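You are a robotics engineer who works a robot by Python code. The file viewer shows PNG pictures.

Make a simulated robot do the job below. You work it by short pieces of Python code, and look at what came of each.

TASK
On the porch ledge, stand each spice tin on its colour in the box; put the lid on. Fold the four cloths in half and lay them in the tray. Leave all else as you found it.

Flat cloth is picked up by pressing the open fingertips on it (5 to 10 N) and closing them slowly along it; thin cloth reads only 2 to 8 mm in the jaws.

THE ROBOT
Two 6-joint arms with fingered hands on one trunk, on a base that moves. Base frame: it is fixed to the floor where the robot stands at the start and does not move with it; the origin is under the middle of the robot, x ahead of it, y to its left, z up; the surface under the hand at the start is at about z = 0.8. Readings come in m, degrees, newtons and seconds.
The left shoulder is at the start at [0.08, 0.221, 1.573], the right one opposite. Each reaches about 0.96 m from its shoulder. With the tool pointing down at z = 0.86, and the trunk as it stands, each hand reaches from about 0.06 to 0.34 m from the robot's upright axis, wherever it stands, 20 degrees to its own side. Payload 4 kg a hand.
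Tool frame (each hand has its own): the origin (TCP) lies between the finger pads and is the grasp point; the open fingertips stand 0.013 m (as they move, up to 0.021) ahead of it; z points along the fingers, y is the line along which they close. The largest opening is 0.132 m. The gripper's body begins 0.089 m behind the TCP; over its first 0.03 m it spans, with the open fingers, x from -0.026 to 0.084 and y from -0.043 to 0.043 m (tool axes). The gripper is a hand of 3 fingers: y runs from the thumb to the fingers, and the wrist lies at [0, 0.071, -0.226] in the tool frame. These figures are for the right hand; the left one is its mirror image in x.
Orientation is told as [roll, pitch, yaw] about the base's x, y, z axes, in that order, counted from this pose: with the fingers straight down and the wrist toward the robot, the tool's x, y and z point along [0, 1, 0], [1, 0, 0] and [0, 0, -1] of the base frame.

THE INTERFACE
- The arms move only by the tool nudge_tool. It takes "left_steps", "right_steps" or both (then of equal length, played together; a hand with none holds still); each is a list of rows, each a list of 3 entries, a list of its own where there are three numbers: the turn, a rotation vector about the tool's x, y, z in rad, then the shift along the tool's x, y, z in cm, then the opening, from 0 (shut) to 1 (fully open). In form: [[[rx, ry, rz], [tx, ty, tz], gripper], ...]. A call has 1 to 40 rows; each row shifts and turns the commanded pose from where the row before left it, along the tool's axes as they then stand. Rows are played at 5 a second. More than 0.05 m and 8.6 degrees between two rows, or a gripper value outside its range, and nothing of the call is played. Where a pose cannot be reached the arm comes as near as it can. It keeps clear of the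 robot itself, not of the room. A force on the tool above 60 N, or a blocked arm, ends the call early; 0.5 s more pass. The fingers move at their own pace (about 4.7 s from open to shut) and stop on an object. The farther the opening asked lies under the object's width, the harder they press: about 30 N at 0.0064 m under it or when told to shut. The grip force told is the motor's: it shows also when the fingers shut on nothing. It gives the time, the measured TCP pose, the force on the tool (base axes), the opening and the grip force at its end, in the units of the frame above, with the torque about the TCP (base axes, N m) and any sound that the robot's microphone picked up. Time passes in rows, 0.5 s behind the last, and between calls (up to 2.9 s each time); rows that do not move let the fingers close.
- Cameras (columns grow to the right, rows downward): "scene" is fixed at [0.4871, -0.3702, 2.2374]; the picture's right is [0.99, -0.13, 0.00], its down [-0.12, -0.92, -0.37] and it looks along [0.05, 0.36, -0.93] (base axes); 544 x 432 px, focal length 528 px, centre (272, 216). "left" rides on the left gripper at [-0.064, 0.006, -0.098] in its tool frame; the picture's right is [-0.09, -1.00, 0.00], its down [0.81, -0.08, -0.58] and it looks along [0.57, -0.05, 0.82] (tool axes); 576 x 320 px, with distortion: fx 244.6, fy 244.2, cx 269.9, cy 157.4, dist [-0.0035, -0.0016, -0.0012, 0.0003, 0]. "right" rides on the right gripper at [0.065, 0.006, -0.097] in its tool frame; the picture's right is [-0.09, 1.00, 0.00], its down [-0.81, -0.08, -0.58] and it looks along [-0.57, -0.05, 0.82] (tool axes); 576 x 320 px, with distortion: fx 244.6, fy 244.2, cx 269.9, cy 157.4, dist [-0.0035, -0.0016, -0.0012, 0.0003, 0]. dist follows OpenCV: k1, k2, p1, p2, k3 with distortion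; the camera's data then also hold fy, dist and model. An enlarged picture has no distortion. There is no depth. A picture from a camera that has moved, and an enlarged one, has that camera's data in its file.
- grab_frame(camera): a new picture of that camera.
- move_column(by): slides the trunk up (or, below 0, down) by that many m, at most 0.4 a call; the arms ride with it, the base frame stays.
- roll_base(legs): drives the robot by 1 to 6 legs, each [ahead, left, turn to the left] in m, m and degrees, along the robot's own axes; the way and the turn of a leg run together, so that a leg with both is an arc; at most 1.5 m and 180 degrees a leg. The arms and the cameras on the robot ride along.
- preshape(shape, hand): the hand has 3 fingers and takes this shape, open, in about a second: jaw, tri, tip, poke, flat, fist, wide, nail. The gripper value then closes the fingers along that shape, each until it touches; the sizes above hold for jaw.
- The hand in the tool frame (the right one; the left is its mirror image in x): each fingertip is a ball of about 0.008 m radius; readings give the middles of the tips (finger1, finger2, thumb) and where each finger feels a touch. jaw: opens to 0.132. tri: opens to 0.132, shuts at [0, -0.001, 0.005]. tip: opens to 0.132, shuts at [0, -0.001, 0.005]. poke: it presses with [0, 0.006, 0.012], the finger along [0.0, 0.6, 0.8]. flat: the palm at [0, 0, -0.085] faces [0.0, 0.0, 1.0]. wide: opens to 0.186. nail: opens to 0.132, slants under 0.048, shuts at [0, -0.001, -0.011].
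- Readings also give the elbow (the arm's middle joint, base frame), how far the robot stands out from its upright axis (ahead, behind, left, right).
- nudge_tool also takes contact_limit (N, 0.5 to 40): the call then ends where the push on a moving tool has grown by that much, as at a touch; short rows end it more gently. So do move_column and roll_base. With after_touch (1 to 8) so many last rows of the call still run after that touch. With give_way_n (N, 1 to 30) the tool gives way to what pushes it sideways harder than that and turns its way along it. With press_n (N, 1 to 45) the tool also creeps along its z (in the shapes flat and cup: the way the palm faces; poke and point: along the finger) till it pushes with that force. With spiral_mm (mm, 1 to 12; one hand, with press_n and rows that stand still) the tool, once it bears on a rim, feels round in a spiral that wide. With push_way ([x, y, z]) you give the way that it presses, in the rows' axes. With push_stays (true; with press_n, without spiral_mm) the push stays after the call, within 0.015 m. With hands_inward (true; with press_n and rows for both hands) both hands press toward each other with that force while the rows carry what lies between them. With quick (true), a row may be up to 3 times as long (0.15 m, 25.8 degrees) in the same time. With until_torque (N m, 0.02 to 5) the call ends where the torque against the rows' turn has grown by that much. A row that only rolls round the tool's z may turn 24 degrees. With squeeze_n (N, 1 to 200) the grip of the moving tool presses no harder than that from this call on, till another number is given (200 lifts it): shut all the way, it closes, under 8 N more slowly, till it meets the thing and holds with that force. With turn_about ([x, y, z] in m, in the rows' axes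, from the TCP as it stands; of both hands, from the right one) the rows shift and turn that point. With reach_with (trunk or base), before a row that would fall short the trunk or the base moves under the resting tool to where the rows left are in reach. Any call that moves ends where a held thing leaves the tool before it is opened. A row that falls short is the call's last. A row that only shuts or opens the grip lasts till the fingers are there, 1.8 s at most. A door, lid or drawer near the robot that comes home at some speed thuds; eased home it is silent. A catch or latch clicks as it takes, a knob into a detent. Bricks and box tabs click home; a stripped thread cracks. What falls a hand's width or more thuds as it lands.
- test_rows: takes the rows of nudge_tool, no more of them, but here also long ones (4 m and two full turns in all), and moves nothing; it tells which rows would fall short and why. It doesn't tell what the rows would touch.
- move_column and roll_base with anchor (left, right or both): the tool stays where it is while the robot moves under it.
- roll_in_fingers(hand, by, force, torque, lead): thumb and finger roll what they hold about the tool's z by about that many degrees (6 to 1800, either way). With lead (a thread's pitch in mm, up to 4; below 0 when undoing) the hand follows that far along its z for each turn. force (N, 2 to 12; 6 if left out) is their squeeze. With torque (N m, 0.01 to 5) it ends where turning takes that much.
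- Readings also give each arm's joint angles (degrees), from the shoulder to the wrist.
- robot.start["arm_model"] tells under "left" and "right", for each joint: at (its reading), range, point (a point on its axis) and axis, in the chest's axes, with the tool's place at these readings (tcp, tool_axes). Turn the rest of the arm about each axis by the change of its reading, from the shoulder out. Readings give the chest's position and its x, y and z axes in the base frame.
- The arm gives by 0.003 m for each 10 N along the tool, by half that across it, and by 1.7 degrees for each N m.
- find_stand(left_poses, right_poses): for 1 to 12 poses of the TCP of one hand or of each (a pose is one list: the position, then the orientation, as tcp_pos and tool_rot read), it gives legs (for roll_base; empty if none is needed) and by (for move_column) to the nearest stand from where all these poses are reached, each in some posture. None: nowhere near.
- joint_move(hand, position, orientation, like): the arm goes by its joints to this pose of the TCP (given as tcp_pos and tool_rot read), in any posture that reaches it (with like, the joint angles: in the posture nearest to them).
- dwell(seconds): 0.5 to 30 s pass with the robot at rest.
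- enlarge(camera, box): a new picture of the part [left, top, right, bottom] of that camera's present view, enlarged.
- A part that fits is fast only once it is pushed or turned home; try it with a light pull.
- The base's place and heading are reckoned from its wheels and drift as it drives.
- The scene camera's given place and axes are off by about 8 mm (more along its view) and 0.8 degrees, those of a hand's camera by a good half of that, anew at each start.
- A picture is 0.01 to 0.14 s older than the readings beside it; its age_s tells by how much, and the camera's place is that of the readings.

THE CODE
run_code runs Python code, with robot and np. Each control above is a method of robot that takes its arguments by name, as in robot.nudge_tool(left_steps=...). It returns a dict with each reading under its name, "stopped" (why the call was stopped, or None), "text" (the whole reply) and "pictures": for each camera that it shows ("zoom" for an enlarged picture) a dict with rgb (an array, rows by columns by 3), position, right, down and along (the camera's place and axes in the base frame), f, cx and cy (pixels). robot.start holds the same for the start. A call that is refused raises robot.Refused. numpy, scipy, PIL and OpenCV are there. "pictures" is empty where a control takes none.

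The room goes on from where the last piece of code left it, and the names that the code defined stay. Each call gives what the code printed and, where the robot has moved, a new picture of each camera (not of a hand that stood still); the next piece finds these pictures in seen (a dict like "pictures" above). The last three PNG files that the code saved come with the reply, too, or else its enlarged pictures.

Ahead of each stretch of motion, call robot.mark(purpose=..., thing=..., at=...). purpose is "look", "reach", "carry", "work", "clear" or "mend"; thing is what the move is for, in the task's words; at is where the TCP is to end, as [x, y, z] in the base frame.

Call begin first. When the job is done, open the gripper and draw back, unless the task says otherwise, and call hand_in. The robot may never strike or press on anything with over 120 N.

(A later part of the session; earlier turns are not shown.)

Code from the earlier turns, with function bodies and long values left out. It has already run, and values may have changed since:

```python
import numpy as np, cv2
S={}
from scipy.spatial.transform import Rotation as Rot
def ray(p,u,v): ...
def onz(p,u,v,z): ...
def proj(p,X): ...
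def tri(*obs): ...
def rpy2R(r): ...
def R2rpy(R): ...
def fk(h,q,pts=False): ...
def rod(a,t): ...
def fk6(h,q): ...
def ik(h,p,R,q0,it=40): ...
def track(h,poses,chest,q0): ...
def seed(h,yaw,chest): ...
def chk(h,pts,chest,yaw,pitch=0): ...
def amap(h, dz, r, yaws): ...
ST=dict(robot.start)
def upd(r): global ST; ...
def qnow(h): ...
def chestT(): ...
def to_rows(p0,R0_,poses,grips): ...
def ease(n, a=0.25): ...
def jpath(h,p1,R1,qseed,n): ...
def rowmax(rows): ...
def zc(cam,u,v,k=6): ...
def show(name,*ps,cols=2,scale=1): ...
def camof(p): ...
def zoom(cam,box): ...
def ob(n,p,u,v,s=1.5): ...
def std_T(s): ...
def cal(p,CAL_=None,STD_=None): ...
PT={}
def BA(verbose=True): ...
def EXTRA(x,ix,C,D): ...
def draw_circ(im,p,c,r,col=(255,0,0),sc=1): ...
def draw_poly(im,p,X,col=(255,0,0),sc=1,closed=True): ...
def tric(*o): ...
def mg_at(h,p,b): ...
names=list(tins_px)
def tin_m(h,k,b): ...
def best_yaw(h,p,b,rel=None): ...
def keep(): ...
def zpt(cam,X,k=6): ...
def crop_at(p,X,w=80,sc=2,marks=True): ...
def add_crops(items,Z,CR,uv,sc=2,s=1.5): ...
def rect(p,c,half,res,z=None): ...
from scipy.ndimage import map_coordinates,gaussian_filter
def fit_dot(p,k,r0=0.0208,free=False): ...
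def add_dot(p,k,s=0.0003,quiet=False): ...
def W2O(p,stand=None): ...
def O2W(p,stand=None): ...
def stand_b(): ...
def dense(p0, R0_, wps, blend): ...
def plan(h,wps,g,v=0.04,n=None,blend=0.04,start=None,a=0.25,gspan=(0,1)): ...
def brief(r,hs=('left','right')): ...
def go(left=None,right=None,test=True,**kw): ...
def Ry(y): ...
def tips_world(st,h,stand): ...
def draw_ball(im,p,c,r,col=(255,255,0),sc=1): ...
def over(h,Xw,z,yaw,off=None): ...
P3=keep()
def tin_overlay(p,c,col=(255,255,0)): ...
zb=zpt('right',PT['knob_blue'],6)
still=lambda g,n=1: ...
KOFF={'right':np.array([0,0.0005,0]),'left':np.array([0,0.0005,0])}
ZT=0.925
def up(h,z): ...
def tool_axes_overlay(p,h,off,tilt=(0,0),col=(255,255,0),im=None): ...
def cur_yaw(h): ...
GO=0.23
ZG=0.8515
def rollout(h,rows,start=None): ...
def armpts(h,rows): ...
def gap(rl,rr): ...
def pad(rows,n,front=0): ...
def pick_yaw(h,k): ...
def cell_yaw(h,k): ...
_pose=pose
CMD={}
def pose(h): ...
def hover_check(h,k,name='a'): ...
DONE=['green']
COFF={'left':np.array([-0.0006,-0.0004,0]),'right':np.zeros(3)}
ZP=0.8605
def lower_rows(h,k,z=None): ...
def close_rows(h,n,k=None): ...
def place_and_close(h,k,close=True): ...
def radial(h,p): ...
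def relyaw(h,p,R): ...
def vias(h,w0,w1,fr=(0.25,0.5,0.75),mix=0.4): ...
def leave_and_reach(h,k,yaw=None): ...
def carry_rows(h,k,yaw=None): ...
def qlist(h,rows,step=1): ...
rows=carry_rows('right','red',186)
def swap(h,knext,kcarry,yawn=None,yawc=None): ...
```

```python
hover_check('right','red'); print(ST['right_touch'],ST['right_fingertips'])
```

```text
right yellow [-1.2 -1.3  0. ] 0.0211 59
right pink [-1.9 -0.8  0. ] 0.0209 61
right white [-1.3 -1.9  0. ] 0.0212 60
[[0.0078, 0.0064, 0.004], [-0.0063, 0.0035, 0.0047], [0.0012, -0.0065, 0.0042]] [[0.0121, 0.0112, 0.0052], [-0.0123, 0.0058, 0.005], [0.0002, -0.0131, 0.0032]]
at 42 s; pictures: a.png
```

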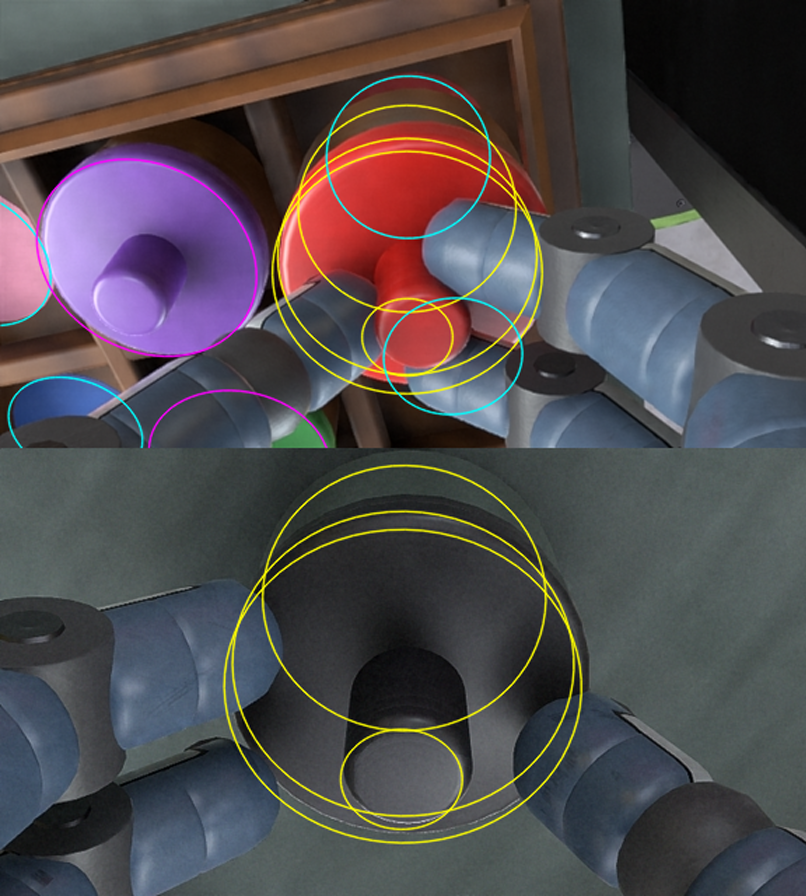

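```python
COFF['right']=np.array([0,-0.0008,0])
r=place_and_close('right','red')
```

```text
t 43.3 stopped stopped in row 5 (right hand): the force on the tool changed by as much as was asked; the commanded pose now lies on the row's line, as far along as the tool got
left [0.8123, 0.234, 0.8517] [0.3, 0.0, -142.1] F [-0.7, 0.0, 0.0] T [-0.04, -0.08, -0.01] w 0.0065 gf 2.4 q [ -19.   17.   73.  -35.  -69. -117.]
right [0.3225, 0.051, 0.8771] [0.2, 0.2, 172.0] F [-0.2, 0.1, -0.7] T [0.01, -0.03, -0.01] w 0.0072 gf 12.0 q [-105.  -35.  126.  -38. -106.  -73.]
  > stopped in row 5 (right hand): the force on the tool changed by as much as was asked; the commanded pose now lies on the row's line, as far along as the tool got
  chest [0.2135, 0.126, 1.4622]
touch [[-0.0068, 0.003, 0.0061], [0.0046, 0.0024, 0.006], [-0.0005, -0.0101, 0.0036]] [[0.0081, 0.0055, 0.0048], [-0.0061, 0.0037, 0.0045], [0.0008, -0.0061, 0.0029]]
at 43 s; pictures: scene, right, left
```

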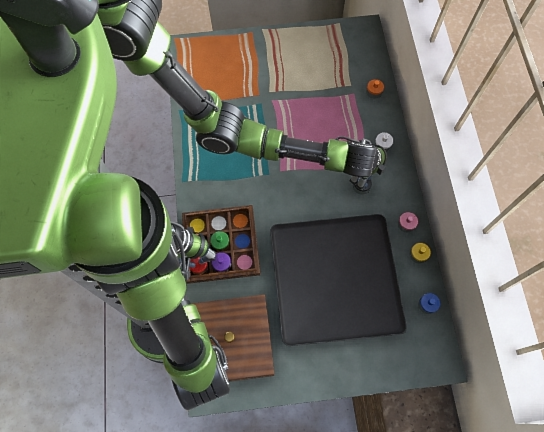

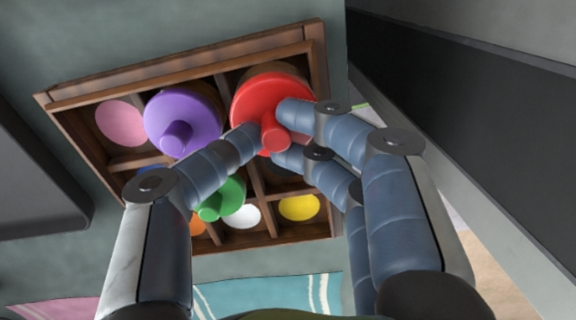

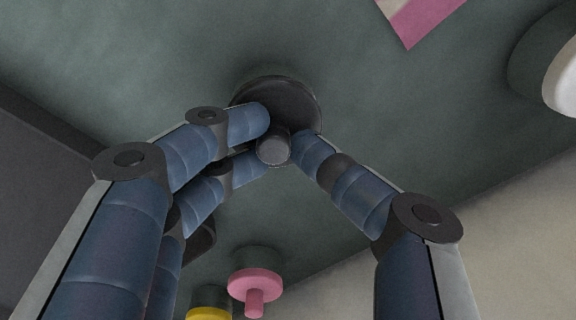

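```python
Pk=keep()
z=zc('right',275,85,3); a=tool_axes_overlay(z,'right',[0,0.001,-0.001])
bc=PT['dot_green']; ba=np.arctan2(*(PT['dot_blue']-PT['dot_black'])[[1,0]])
def sq(c,h,z,a=None):
    a=ba if a is None else a
    R=np.array([[np.cos(a),-np.sin(a)],[np.sin(a),np.cos(a)]]); return np.c_[np.array([[-h,-h],[h,-h],[h,h],[-h,h]])@R.T+c[:2],np.full(4,z)]
draw_poly(a,z,sq(bc,0.089,0.831),(0,255,255))
show('a',z['rgb'],a,cols=1,scale=1.6)
for k in ('pink','yellow','white'): f=fit_dot(Pk['right'],k,0.021); print(k,f and (f[0]-PT['dot_'+k])*1000)
```

```text
pink [-1.5537 -1.0131  0.    ]
yellow [-1.1672 -1.4613  0.    ]
white [-1.1226 -1.8599  0.    ]
at 43 s; pictures: a.png
```

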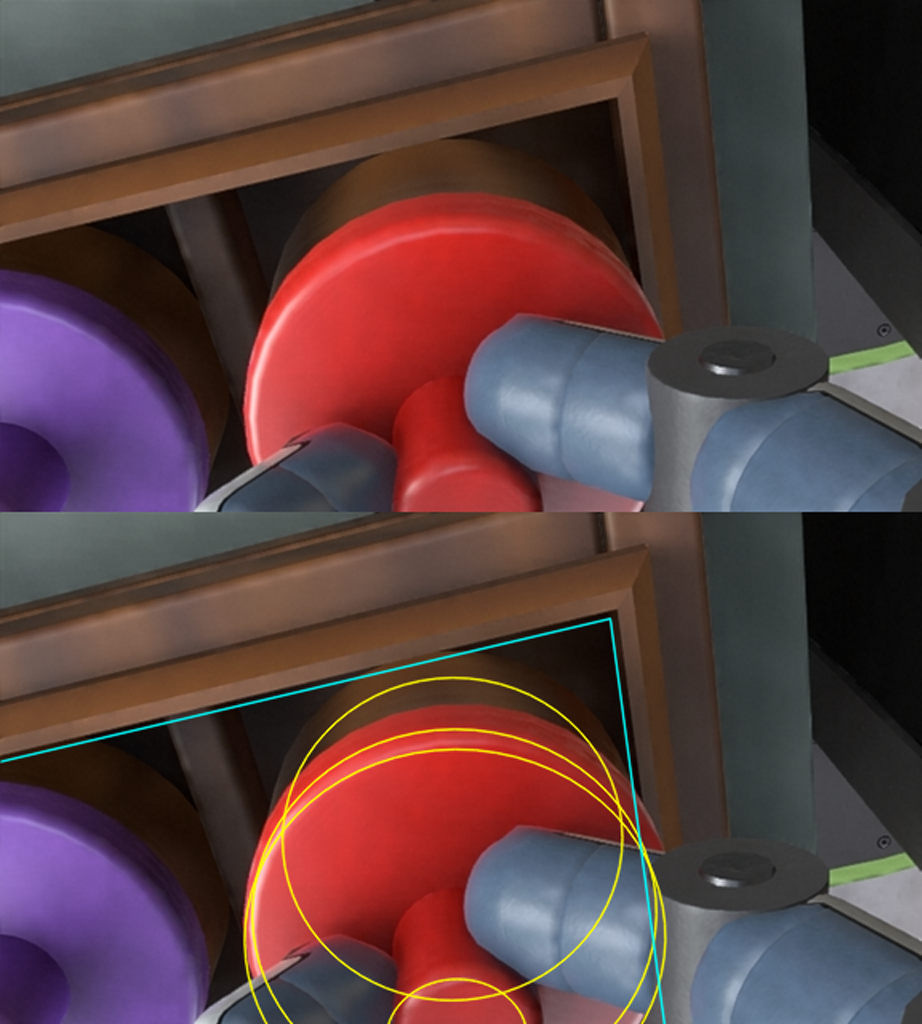

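```python
def knob_in_hand(h):
    f1,f2,th=[np.array(t[:2]) for t in ST[h+'_fingertips']]
    m=(f1+f2)/2; d=(f1-f2); L=np.linalg.norm(d); n=np.array([d[1],-d[0]])/L; n*=-np.sign(n[1])
    c=m+n*np.sqrt(max(0.0155**2-L*L/4,1e-6)); return c,th
print(knob_in_hand('right'),knob_in_hand('left'))
p,R=pose('right'); w=[(p+[0.0003,0.002,-0.001],R),(np.r_[p[:2]+[0.0003,0.002],ZP-0.0012],R)]
rr=plan('right',w,0,n=6,blend=0.0005); end=rollout('right',rr)[-1]
r=go(right=rr,left=still(0,6),contact_limit=5)
if r['stopped'] is None: CMD['right']=end
print(knob_in_hand('left'),ST['left_touch'])
```

```text
(array([ 0.0015, -0.0024]), array([ 0.0002, -0.0117])) (array([-0.0006, -0.0029]), array([ 0.0005, -0.0175]))
t 44.8 stopped None
left [0.8123, 0.2344, 0.8517] [0.3, 0.0, -142.1] F [-0.4, 0.1, 0.0] T [-0.01, -0.09, -0.01] w 0.0068 gf 8.5 q [ -19.   17.   73.  -35.  -69. -117.]
right [0.3229, 0.0524, 0.8603] [0.2, 0.2, 172.0] F [-0.1, -0.4, 0.3] T [0.02, -0.04, 0.01] w 0.0072 gf 12.2 q [-104.  -34.  123.  -38. -104.  -72.]
  chest [0.2135, 0.1267, 1.4623]
(array([-0.0011, -0.0042]), array([-0.0003, -0.016 ])) [[-0.0067, 0.004, 0.005], [0.0058, 0.0014, 0.0042], [0.0006, -0.0093, 0.0038]]
at 45 s; pictures: scene, right
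```

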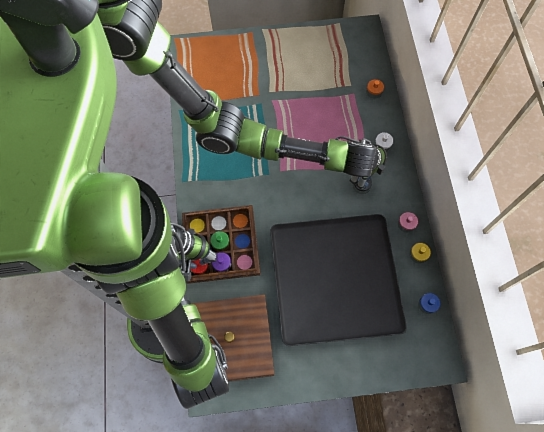

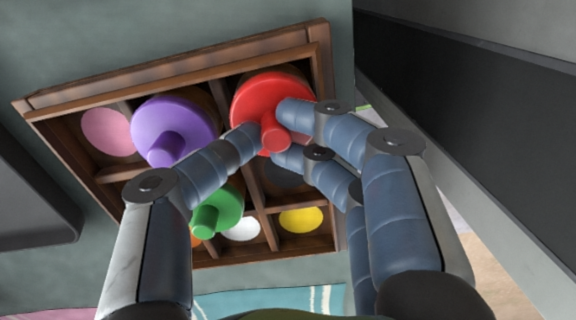

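```python
def fit_arc(p,c,r0,span=80,search=0.004,free=False,face=None):
    cp=cal(p); res=0.00015; im,g=rect(p,c,r0+search+0.003,res); lab=gaussian_filter(cv2.cvtColor(im,cv2.COLOR_RGB2LAB).astype(float),(1.3,1.3,0)); n=(len(g)-1)/2
    d=cp['position'][:2]-c[:2]; a0=np.arctan2(d[1],d[0]) if face is None else face
    an=a0+np.radians(np.linspace(-span,span,70)); rr=np.arange(r0-search,r0+search,res/2)
    G=[]
    for a in an:
        xs=(rr*np.cos(a)-g[0])/res; ys=(-rr*np.sin(a)-g[0])/res
        prof=np.array([map_coordinates(lab[...,i],[ys,xs],order=1)*w for i,w in enumerate((0.5,1,1))])
        G.append(np.sqrt(np.linalg.norm(np.gradient(prof,axis=1),axis=0)))
    G=np.array(G); best=None; gx=np.arange(-search*0.9,search*0.9,0.0001)
    GX,GY=np.meshgrid(gx,gx)
    for r in (np.arange(r0-0.001,r0+0.00101,0.0002) if free else [r0]):
        pr=GX[...,None]*np.cos(an)+GY[...,None]*np.sin(an); rad=pr+np.sqrt(r*r-(GX**2+GY**2)[...,None]+pr**2)
        idx=np.clip(np.round((rad-rr[0])/(res/2)).astype(int),0,len(rr)-1); sc_=G[np.arange(len(an)),idx].mean(-1)
        i=np.unravel_index(sc_.argmax(),sc_.shape)
        if best is None or sc_[i]>best[0]: best=(sc_[i],GX[i],GY[i],r)
    return np.array(best[1:3]),best[3],best[0]
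for p,k in ((P3['right'],'green'),(P3['left'],'purple'),(P3['right'],'red')):
    for dz in (0.026,0.028,0.030):
        o,r_,s_=fit_arc(p,PT['knob_'+k]-[0,0,dz],0.025,free=True); print(k,dz,(o*1000).round(1),round(r_,4),round(s_,2))
```

```text
green 0.026 [1.8 0.8] 0.026 1.14
green 0.028 [2.  1.1] 0.026 1.13
green 0.03 [2.4 1.3] 0.026 1.11
purple 0.026 [-0.5  0.1] 0.0254 1.26
purple 0.028 [-0.  -0.6] 0.0258 1.25
purple 0.03 [ 0.3 -1.1] 0.026 1.24
red 0.026 [-2.5 -1.3] 0.025 0.9
red 0.028 [-0.6 -0.8] 0.025 0.89
red 0.03 [ 1.5 -0.3] 0.025 0.88
at 45 s; pictures: none, as the robot has not moved
```

```python
TM=((0,.0075),(.020,.0075),(.021,.025),(.028,.025),(.0515,.024))
def tin_overlay(p,c,col=(255,255,0)):
    im=p['rgb'].copy()
    for dz,r in TM: draw_circ(im,p,np.array(c)+[0,0,-dz],r,col)
    return im
z1=zpt('left',PT['knob_pink']-[0,0,0.025],4.5)
show('a',tin_overlay(S['r_green'],PT['knob_green']),tin_overlay(S['r_red'],PT['knob_red']),tin_overlay(z1,PT['knob_pink']),tin_overlay(zb,PT['knob_blue']),scale=1.3)
```

```text
at 45 s; pictures: a.png
```

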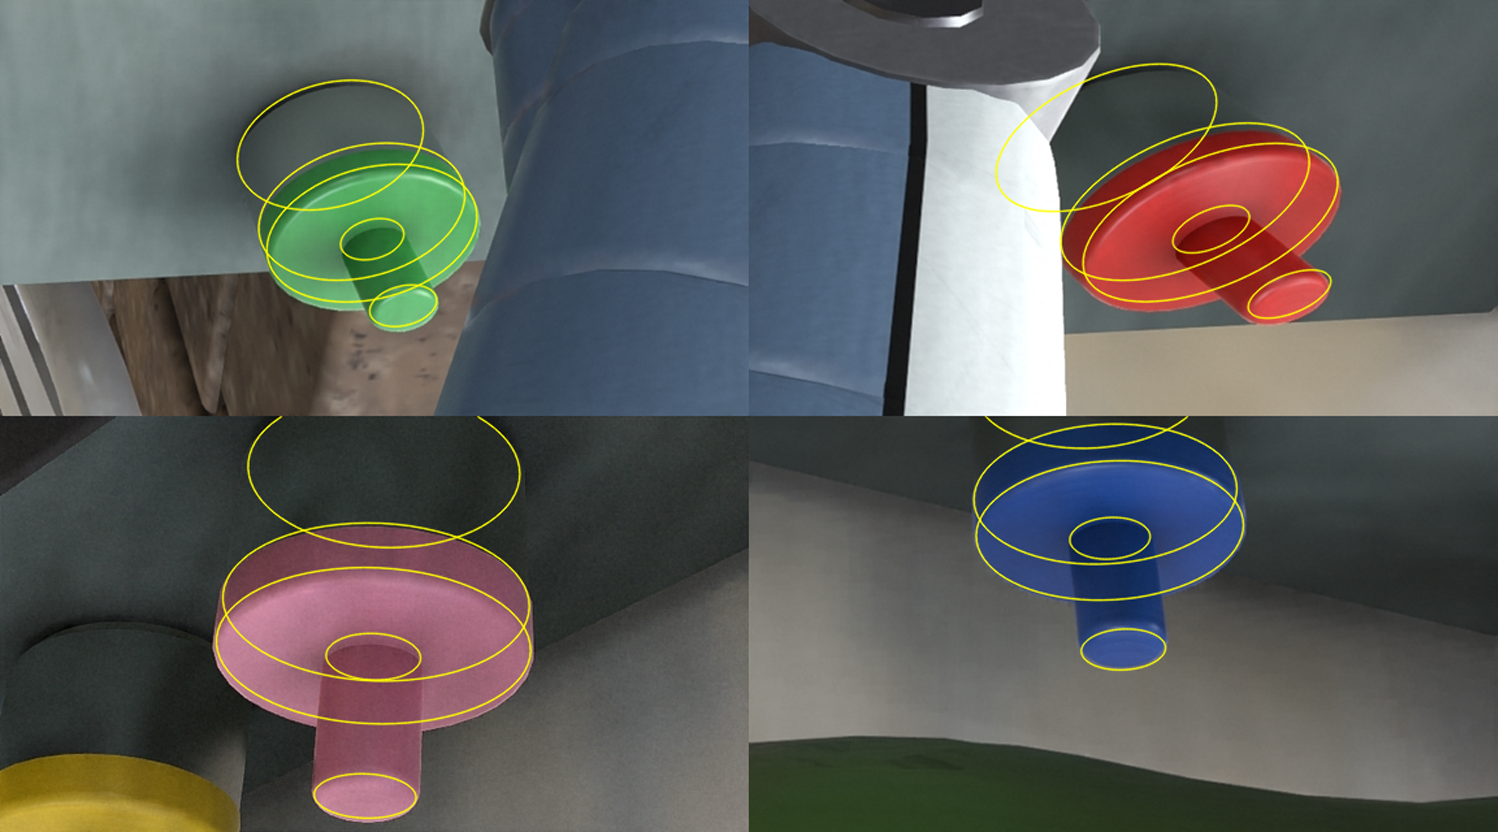

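```python
TM=((0,.008),(.0205,.0256),(.0275,.0256),(.051,.0248))
def tool_axes_overlay(p,h,off,tilt=(0,0),col=(255,255,0),im=None):
    im=p['rgb'].copy() if im is None else im
    tp,R=_pose(h); Rt=R@Rot.from_rotvec([tilt[0],tilt[1],0]).as_matrix(); c=tp+R@np.array(off)
    a=np.linspace(0,2*np.pi,73)
    for dz,r in TM:
        X=c+np.c_[r*np.cos(a),r*np.sin(a),np.full(73,dz)]@Rt.T
        draw_poly(im,p,[O2W(x) for x in X],col)
    return im
def hover_check(h,k,off=None,name='a'):
    Pk=keep(); z=zc(h,270,108,2.6); offs=[]
    off=KOFF[h] if off is None else np.array(off)
    for kk in names:
        if kk not in DONE and kk!=k:
            f=fit_dot(Pk[h],kk,0.021)
            if f and f[2]>40: offs.append(f[0]-PT['dot_'+kk]); print(kk,(offs[-1]*1000).round(1),f[2])
    o_=np.mean(offs,0) if offs else np.zeros(3)
    a=tool_axes_overlay(z,h,off+[0,0,-0.0005])
    for kk in names: 
        if kk not in DONE: draw_circ(a,z,PT['dot_'+kk]+o_,0.021,(0,255,255))
    draw_poly(a,z,sq(bc+o_,0.0893,0.831),(0,255,255))
    o='left' if h=='right' else 'right'; ims=[a]
    if o in Pk:
        z2=zc(o,270,120,2.6); ims.append(tool_axes_overlay(z2,o,KOFF[o]+[0,0,_pose(o)[0][2]-0.852]))
    show(name,*ims,cols=1,scale=1.6); print('mean',o_*1000,knob_in_hand(h),ST.get(h+'_touch')); return o_
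DONE.append('red'); COFF={'left':np.zeros(3),'right':np.zeros(3)}
KOFF['left']=np.array([-0.0007,-0.002,0])
print(cell_yaw('left','black'),pick_yaw('right','blue'))
r=swap('right','blue','black',yawc=-197)
```

```text
-201.55667103993767 148.67782998173803
32 (np.float64(4.1029861456252545), np.float64(6.306028972501308)) (np.float64(4.046523427235518), np.float64(7.167114460781574)) (np.float64(0.184), 11, np.float64(7.6), np.float64(3.9))
t 53.2 stopped None
left [0.3206, 0.1132, 0.892] [0.3, -0.1, 163.0] F [-0.5, 0.1, -0.1] T [-0.03, -0.06, 0.0] w 0.0068 gf 11.6 q [-100.  -25.  124.  -40.  -92. -100.]
right [0.9243, -0.1327, 0.8514] [-0.3, -0.3, 148.5] F [-0.3, -0.1, 0.3] T [0.0, -0.05, 0.0] w 0.0315 gf 0.0 q [   0.   34.   47.  -26.  -48. -137.]
  chest [0.214, 0.1273, 1.4623]
at 53 s; pictures: scene, right, left
```

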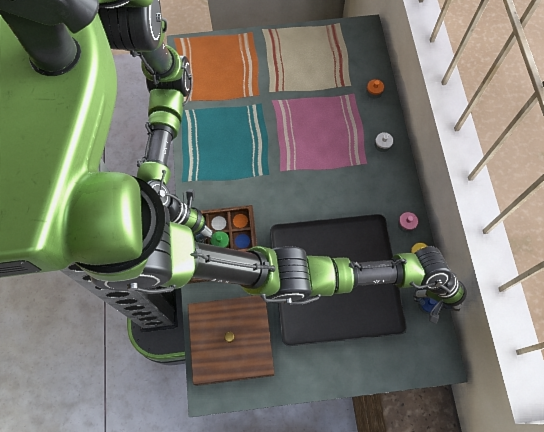

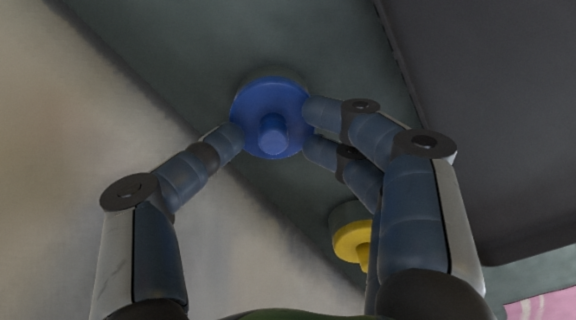

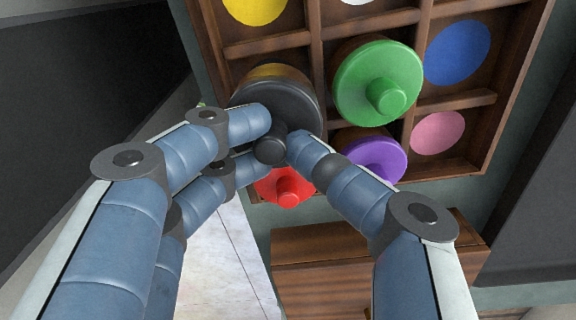

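```python
o_=hover_check('left','black')
```

```text
blue [-0. -0.  0.] 64
pink [-0.  0.  0.] 81
mean [-0.0279 -0.0081  0.    ] (array([-0.0011, -0.0042]), array([-0.0002, -0.0145])) [[-0.0064, 0.004, 0.0048], [0.0068, 0.0012, 0.0056], [0.0003, -0.0082, 0.0036]]
at 53 s; pictures: a.png
```

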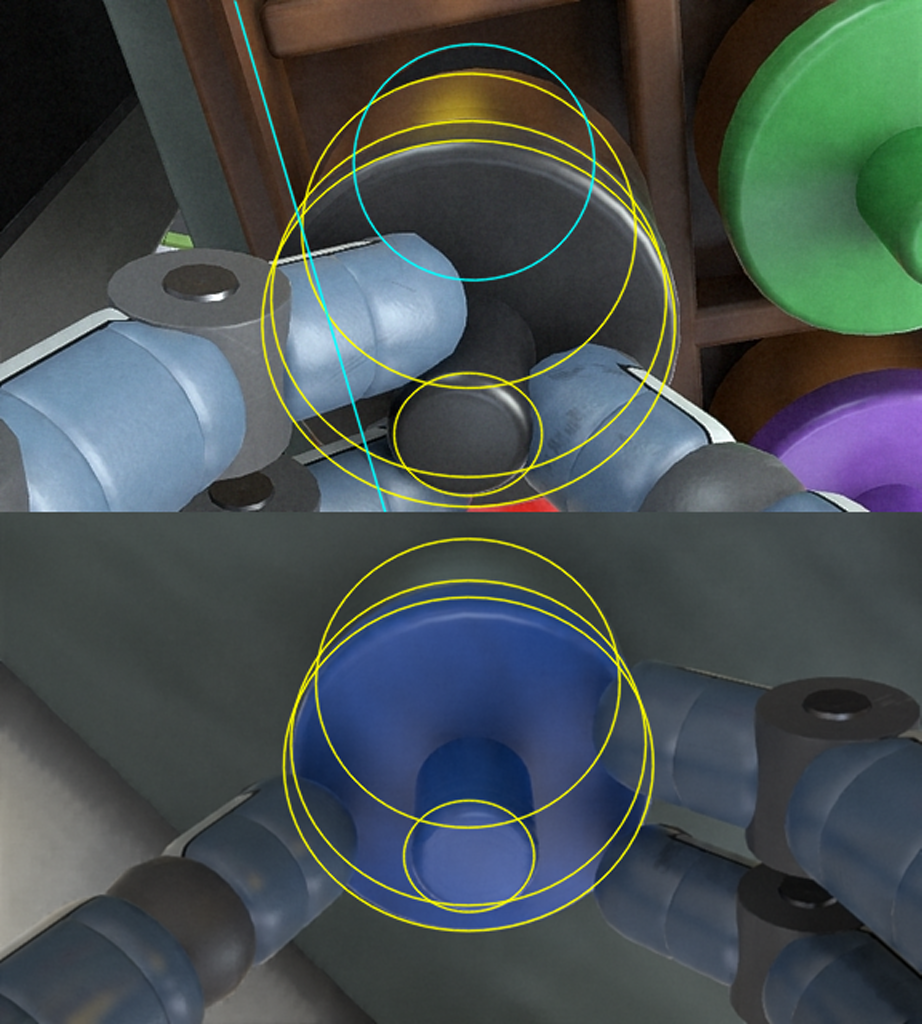

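```python
KOFF['left']=np.array([-0.001,-0.003,0])
def close_rows(h,n,k=None):
    p,R=pose(h); dz=ZG-p[2]
    first=[[[0,0,0],(R.T@[0,0,dz]*100).tolist(),GO]] if dz>0.0012 else []
    return first+still(0,n-len(first))
r=place_and_close('left','black')
```

```text
t 55.0 stopped None
left [0.3204, 0.1119, 0.8613] [-0.2, 0.3, 163.0] F [0.6, 0.4, 2.9] T [-0.08, -0.1, -0.01] w 0.0068 gf 12.1 q [-101.  -25.  118.  -40.  -89.  -97.]
right [0.9244, -0.1327, 0.8514] [-0.3, -0.3, 148.5] F [-0.4, -0.1, 0.2] T [-0.01, -0.1, 0.0] w 0.0042 gf 8.8 q [   0.   34.   47.  -26.  -48. -137.]
  chest [0.2141, 0.1273, 1.4624]
touch [[0.0057, 0.0057, 0.0047], [-0.0063, 0.007, 0.0051], [-0.0003, -0.0046, 0.0038]] [[-0.0073, 0.0047, 0.0055], [0.0065, 0.0017, 0.0048], [-0.0005, -0.0092, 0.0031]]
at 55 s; pictures: scene, right, left
```

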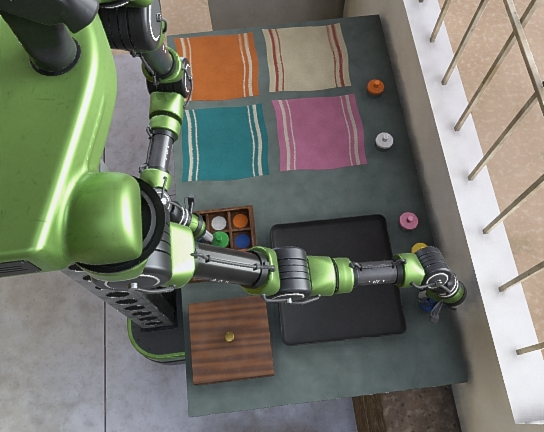

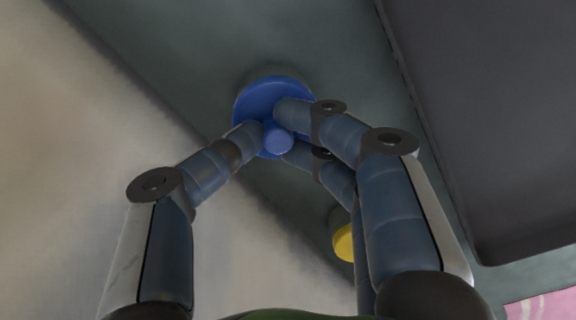

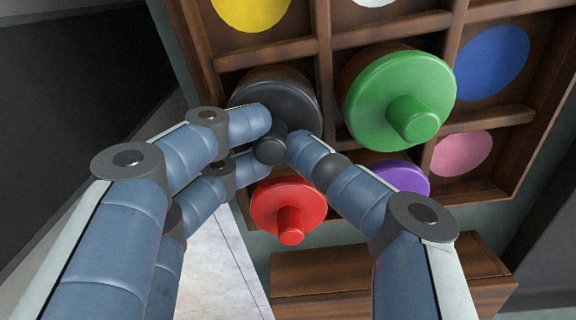

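```python
POFF={'left':np.array([0,-0.001,0]),'right':np.array([0,0.0,0])}
def leave_and_reach(h,k,yaw=None):
    yaw=pick_yaw(h,k) if yaw is None else yaw
    w0=up(h,ZT-0.005); w1=over(h,PT['knob_'+k],0.905,yaw,POFF[h])
    return still(GO,1)+plan(h,[w0]+vias(h,w0,w1)+[w1,over(h,PT['knob_'+k],ZG,yaw,POFF[h])],GO,v=0.044,blend=[0.035,.1,.1,.1,0.03])
def touch_center(h):
    t=np.array(ST[h+'_touch'])[:,:2]; A=2*(t[1:]-t[0]); b=(t[1:]**2).sum(1)-(t[0]**2).sum()
    c=np.linalg.solve(A,b); return np.array([(c[0]+knob_in_hand(h)[0][0])/2,c[1],0])
DONE.append('black'); print(touch_center('right'))
KOFF['right']=np.array([0,0.0015,0]); KOFF['left']=np.array([0,-0.001,0])
r=swap('left','white','blue')
```

```text
[-0.0002  0.0025  0.    ]
27 (np.float64(4.109641651357735), np.float64(6.557561459344205)) (np.float64(4.015915810537633), np.float64(3.9046244485278336)) (np.float64(0.192), 15, np.float64(7.2), np.float64(20.7))
t 61.9 stopped None
left [0.901, 0.3654, 0.8543] [-0.2, 0.2, -144.5] F [-0.8, -0.3, 0.3] T [0.01, -0.12, 0.0] w 0.0323 gf 0.1 q [  -3.   29.   56.  -29.  -54. -131.]
right [0.4483, 0.1114, 0.8904] [0.1, -0.1, 172.4] F [-0.4, 0.2, -0.6] T [-0.06, -0.07, 0.02] w 0.003 gf 8.3 q [ -68.  -23.  122.  -39.  -88. -106.]
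  chest [0.2139, 0.1274, 1.4623]
at 62 s; pictures: scene, right, left
```

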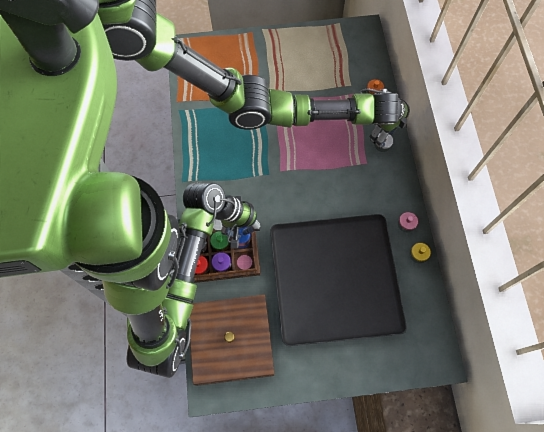

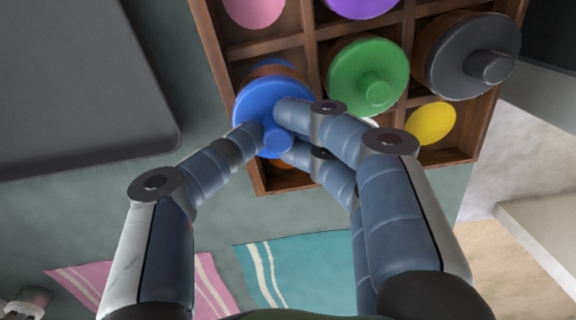

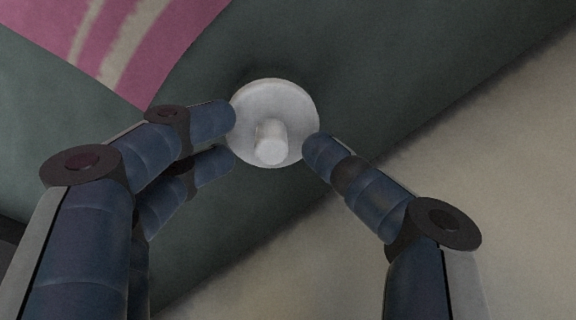

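```python
o_=hover_check('right','blue')
```

```text
yellow [-1.  -1.4  0. ] 66
pink [-1.  -1.1  0. ] 41
mean [-0.9968 -1.2456  0.    ] (array([ 0.0002, -0.0008]), array([ 0.0004, -0.0116])) [[0.0065, 0.006, 0.0051], [-0.007, 0.0067, 0.0056], [-0.0003, -0.0051, 0.0051]]
at 62 s; pictures: a.png
```

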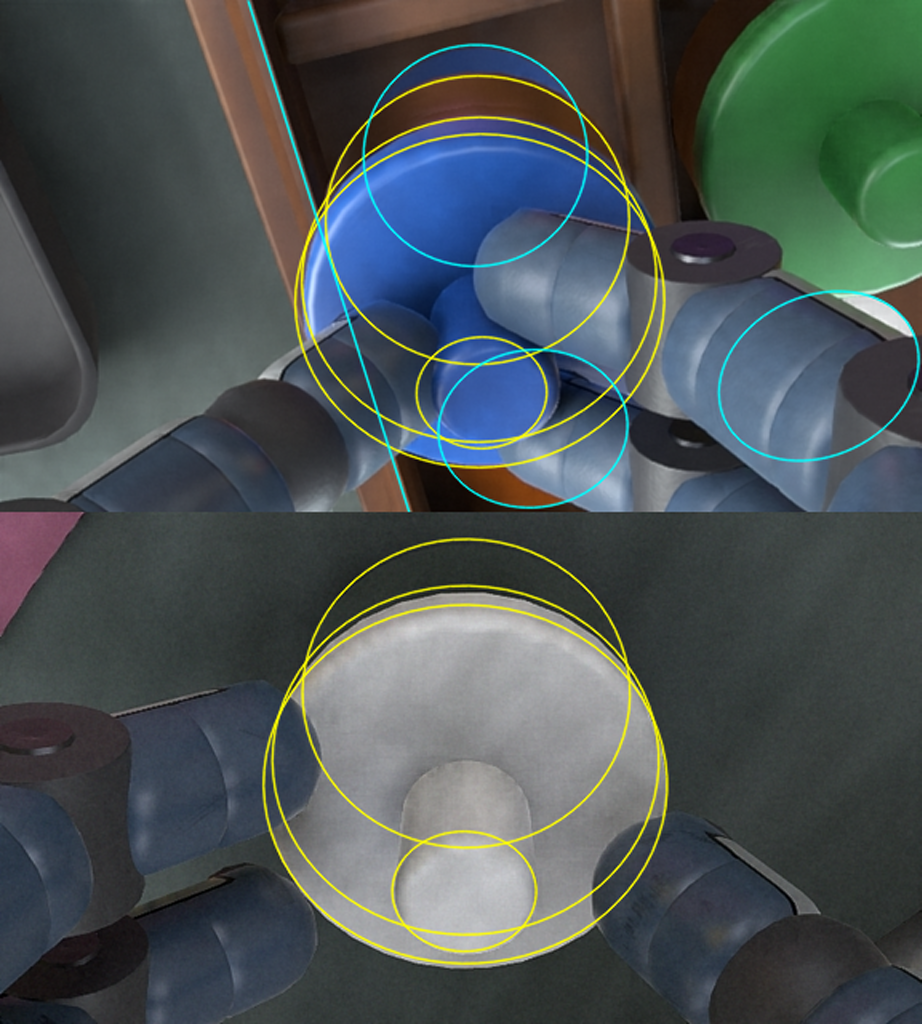

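```python
def close_rows(h,n,k=None):
    p,R=pose(h); dz=ZG-p[2]
    first=[[[0,0,0],(R.T@[0,0,dz]*100).tolist(),GO if dz>0 else 0]] if abs(dz)>0.0012 else []
    return first+still(0,n-len(first))
COFF['right']=np.array([-0.0012,-0.0012,0])
r=place_and_close('right','blue')
```

```text
t 64.3 stopped stopped in row 7 (right hand): the force on the tool changed by as much as was asked; the commanded pose now lies on the row's line, as far along as the tool got
left [0.901, 0.365, 0.8514] [-0.2, 0.2, -144.5] F [-0.1, 0.6, 0.3] T [-0.1, -0.01, -0.01] w 0.0084 gf 9.3 q [  -3.   29.   55.  -30.  -54. -131.]
right [0.448, 0.1106, 0.8614] [0.2, 0.3, 172.4] F [-0.7, -0.2, -0.2] T [-0.04, -0.11, 0.0] w 0.003 gf 12.6 q [ -69.  -23.  117.  -39.  -84. -103.]
  > stopped in row 7 (right hand): the force on the tool changed by as much as was asked; the commanded pose now lies on the row's line, as far along as the tool got
  chest [0.2139, 0.1276, 1.4622]
touch [[-0.0063, 0.0013, 0.0043], [0.0069, 0.0039, 0.0051], [0.0025, -0.0096, 0.003]] [[0.007, 0.0059, 0.0055], [-0.007, 0.0075, 0.005], [-0.0001, -0.0052, 0.0041]]
at 64 s; pictures: scene, right, left
```

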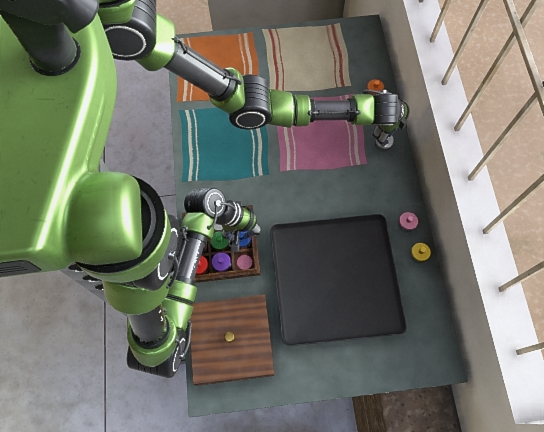

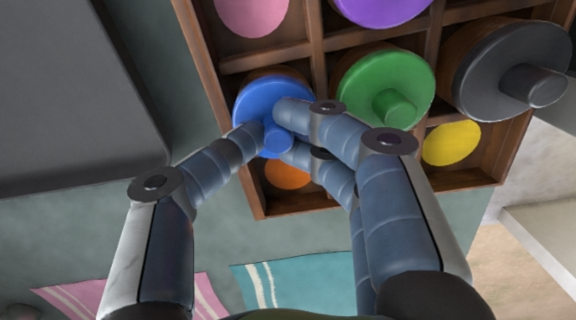

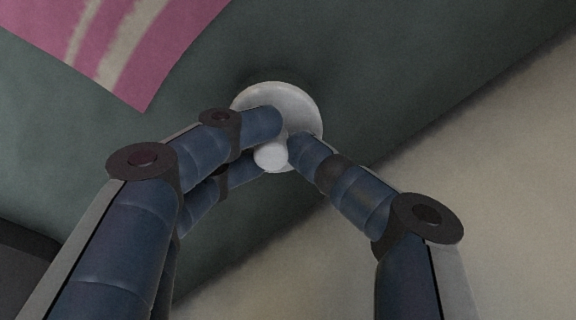

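```python
DONE.append('blue'); print(touch_center('left'),ST['left_fingertips'])
KOFF['left']=np.array([0.0012,-0.002,0])
r=swap('right','yellow','white',yawn=160)
```

```text
[ 0.0016 -0.0017  0.    ] [[-0.0122, 0.0028, 0.0042], [0.0123, 0.0081, 0.0045], [-0.0004, -0.0163, 0.0028]]
28 (np.float64(3.9855297045777034), np.float64(2.8148571458067537)) (np.float64(4.134590199437814), np.float64(5.1317964205995095)) (np.float64(0.196), 13, np.float64(15.6), np.float64(22.5))
t 71.8 stopped None
left [0.3835, 0.1759, 0.8921] [0.2, -0.3, -170.8] F [-0.1, -0.6, -0.8] T [0.08, -0.03, 0.03] w 0.0076 gf 12.0 q [-83. -31. 127. -40. -96. -92.]
right [0.932, 0.0102, 0.8504] [-0.1, -0.1, 160.1] F [-0.5, -0.4, 0.0] T [0.06, -0.04, 0.04] w 0.0296 gf 0.0 q [ -12.   38.   39.  -29.  -46. -133.]
  chest [0.2141, 0.1281, 1.4623]
at 72 s; pictures: scene, right, left
```

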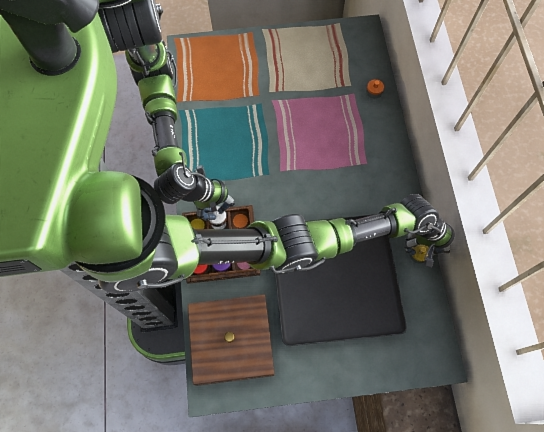

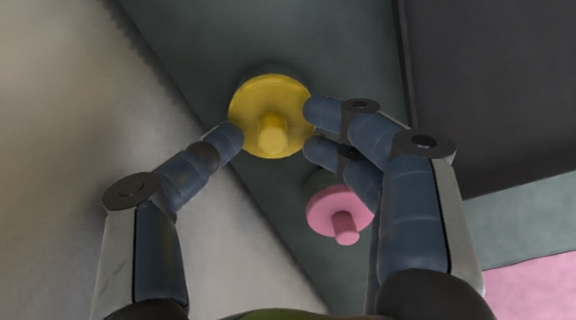

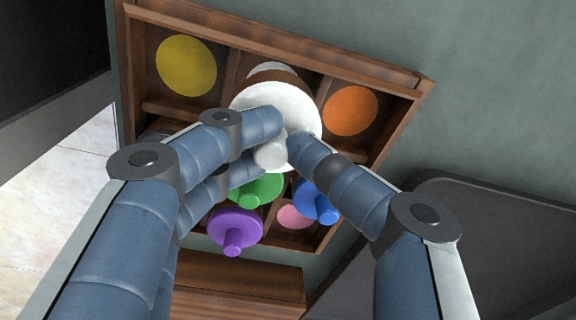

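```python
KOFF['right']=np.zeros(3); o_=hover_check('left','white')
```

```text
yellow [-0.7 -0.3  0. ] 86
pink [-0.7 -0.   0. ] 63
orange [-0.7 -0.2  0. ] 62
mean [-0.7051 -0.1747  0.    ] (array([ 0.002 , -0.0048]), array([-0.0004, -0.0163])) [[-0.0054, 0.0009, 0.0029], [0.0088, 0.0042, 0.0035], [0.0011, -0.0088, 0.0036]]
at 72 s; pictures: a.png
```

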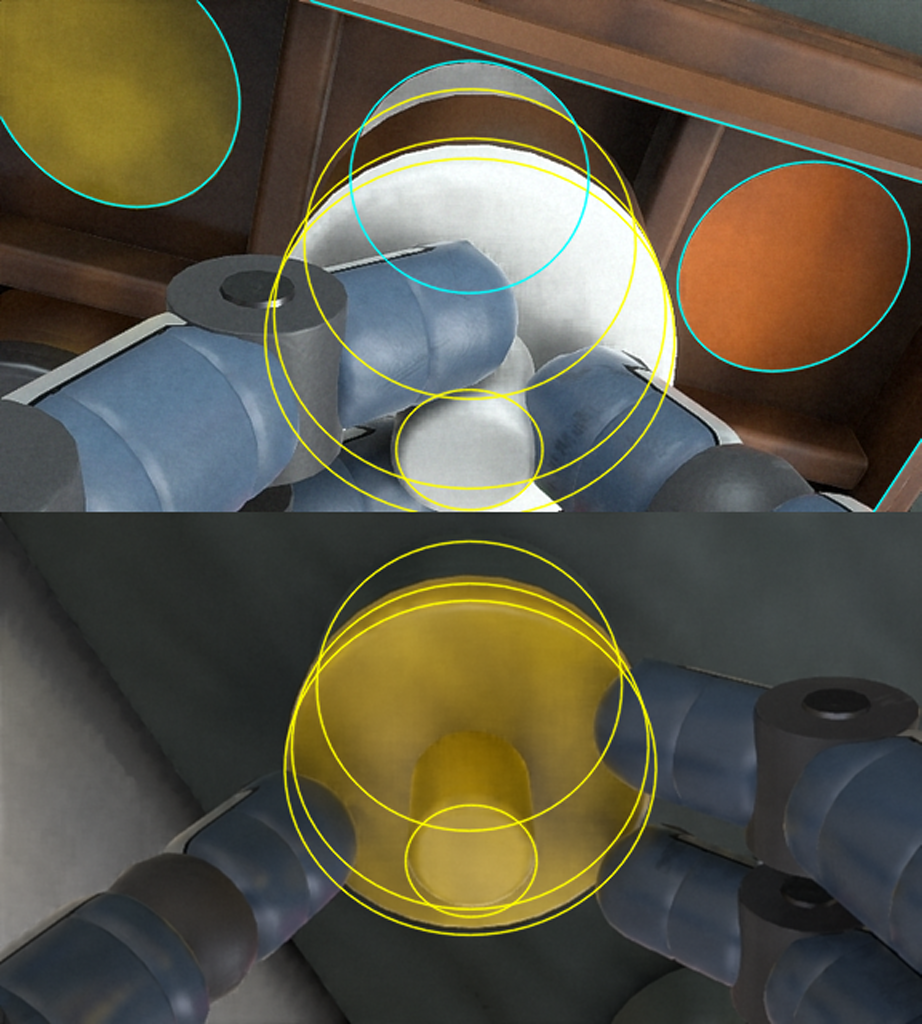

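```python
KOFF['left']=np.array([0.0018,-0.003,0]); COFF['left']=np.array([-0.0007,-0.0003,0]); ZP=0.861
r=place_and_close('left','white'); print(touch_center('right'))
```

```text
t 74.0 stopped None
left [0.3824, 0.1747, 0.8604] [-0.1, 0.3, -170.8] F [0.8, 0.4, 2.6] T [-0.06, -0.03, 0.0] w 0.0072 gf 12.0 q [-84. -30. 121. -40. -93. -88.]
right [0.9323, 0.0094, 0.8504] [-0.1, -0.1, 160.1] F [-0.2, -0.5, 0.2] T [0.05, -0.02, 0.03] w 0.0053 gf 8.8 q [ -12.   38.   39.  -29.  -46. -133.]
  chest [0.2142, 0.1281, 1.4623]
touch [[0.0078, 0.0045, 0.0051], [-0.0064, 0.0059, 0.0044], [0.0004, -0.0057, 0.0037]] [[-0.0061, 0.0005, 0.0046], [0.0067, 0.0028, 0.0041], [0.0003, -0.0098, 0.0034]]
[0.0003 0.0021 0.    ]
at 74 s; pictures: scene, right, left
```

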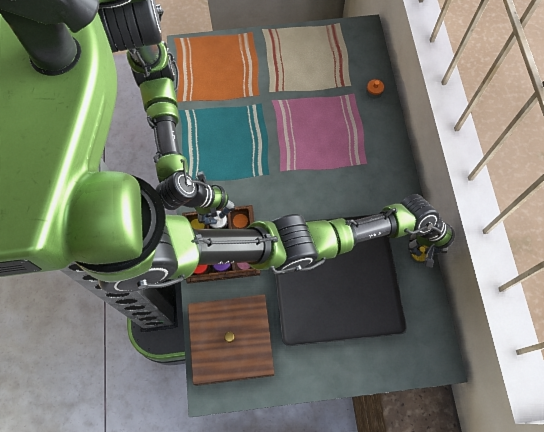

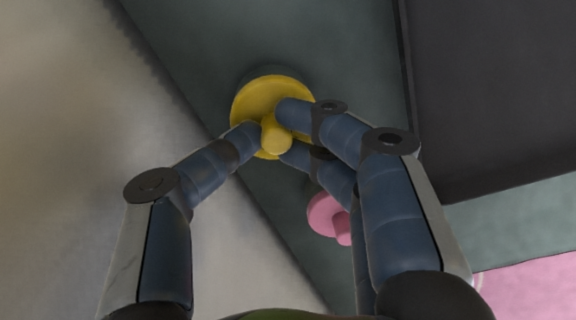

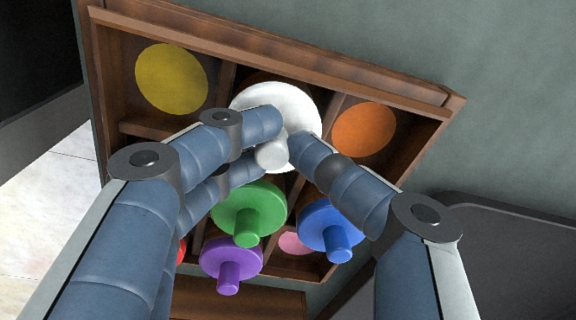

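```python
DONE.append('white'); KOFF['right']=np.array([0.0003,0.0012,0]); KOFF['left']=np.array([0,-0.001,0])
r=swap('left','orange','yellow',yawc=198)
```

```text
29 (np.float64(4.039381313686912), np.float64(5.587914385577857)) (np.float64(4.042007393893104), np.float64(4.876894184796906)) (np.float64(0.198), 14, np.float64(16.5), np.float64(9.5))
t 81.8 stopped None
left [0.9126, 0.5543, 0.8551] [0.0, 0.4, -140.3] F [-0.2, 0.0, -0.3] T [-0.01, -0.04, 0.0] w 0.0293 gf 0.0 q [  16.   38.   41.  -23.  -43. -144.]
right [0.3236, 0.1753, 0.8924] [0.0, -0.3, -162.3] F [-0.4, -0.2, -0.6] T [0.02, -0.05, 0.04] w 0.0053 gf 8.6 q [ -98.  -20.  120.  -39.  -92. -103.]
  chest [0.214, 0.1284, 1.4623]
at 82 s; pictures: scene, right, left
```

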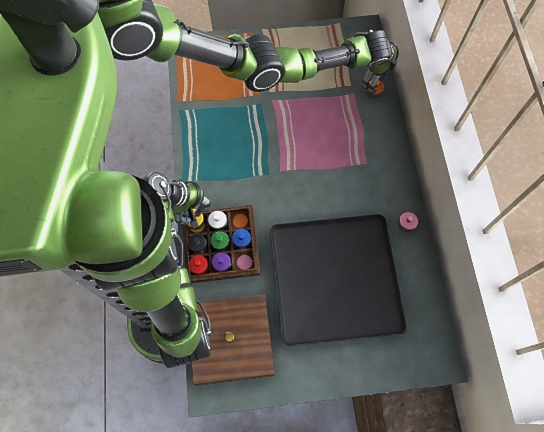

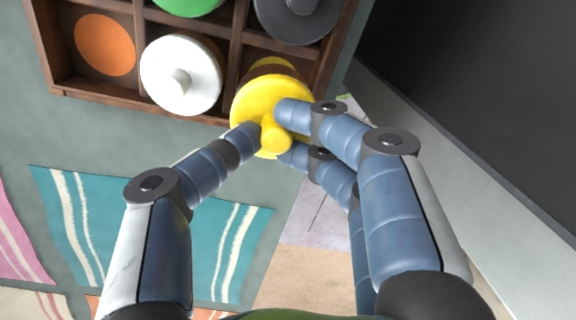

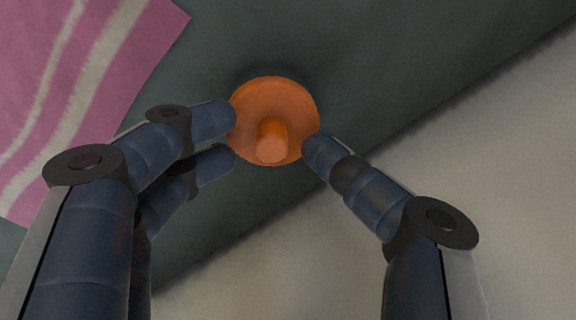

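```python
o_=hover_check('right','yellow')
```

```text
orange [-1.6 -1.5  0. ] 81
mean [-1.6334 -1.4586  0.    ] (array([ 0.0005, -0.0012]), array([-0.0001, -0.0129])) [[0.0073, 0.0047, 0.0051], [-0.006, 0.0057, 0.0045], [0.0006, -0.0063, 0.0042]]
at 82 s; pictures: a.png
```

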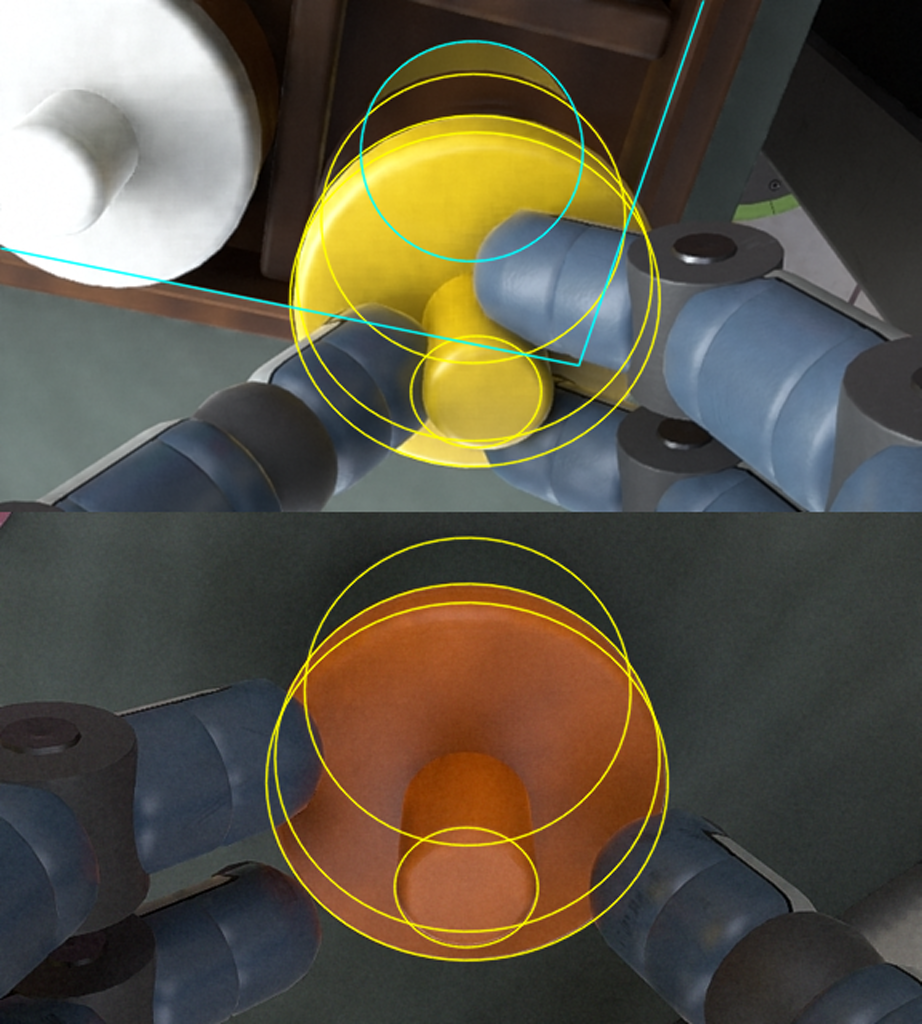

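```python
KOFF['right']=np.array([0.0003,0.0008,0]); COFF['right']=np.array([-0.0012,-0.0016,0]); ZP=0.8605
r=place_and_close('right','yellow'); print(touch_center('left'))
```

```text
t 84.0 stopped None
left [0.9128, 0.5549, 0.852] [0.0, 0.4, -140.3] F [-0.5, 0.2, -0.1] T [-0.03, -0.08, 0.0] w 0.0061 gf 10.5 q [  16.   38.   39.  -23.  -42. -144.]
right [0.3231, 0.1738, 0.8599] [0.2, 0.1, -162.2] F [0.1, -0.7, 0.8] T [0.08, -0.08, 0.03] w 0.0053 gf 8.3 q [ -99.  -20.  115.  -40.  -88. -100.]
  chest [0.2141, 0.1284, 1.4623]
touch [[-0.0061, 0.0046, 0.0052], [0.0075, 0.0073, 0.0055], [0.0004, -0.0065, 0.004]] [[0.0065, 0.0048, 0.0051], [-0.0057, 0.0067, 0.0057], [-0.0006, -0.0059, 0.0037]]
[0.001  0.0016 0.    ]
at 84 s; pictures: scene, right, left
```

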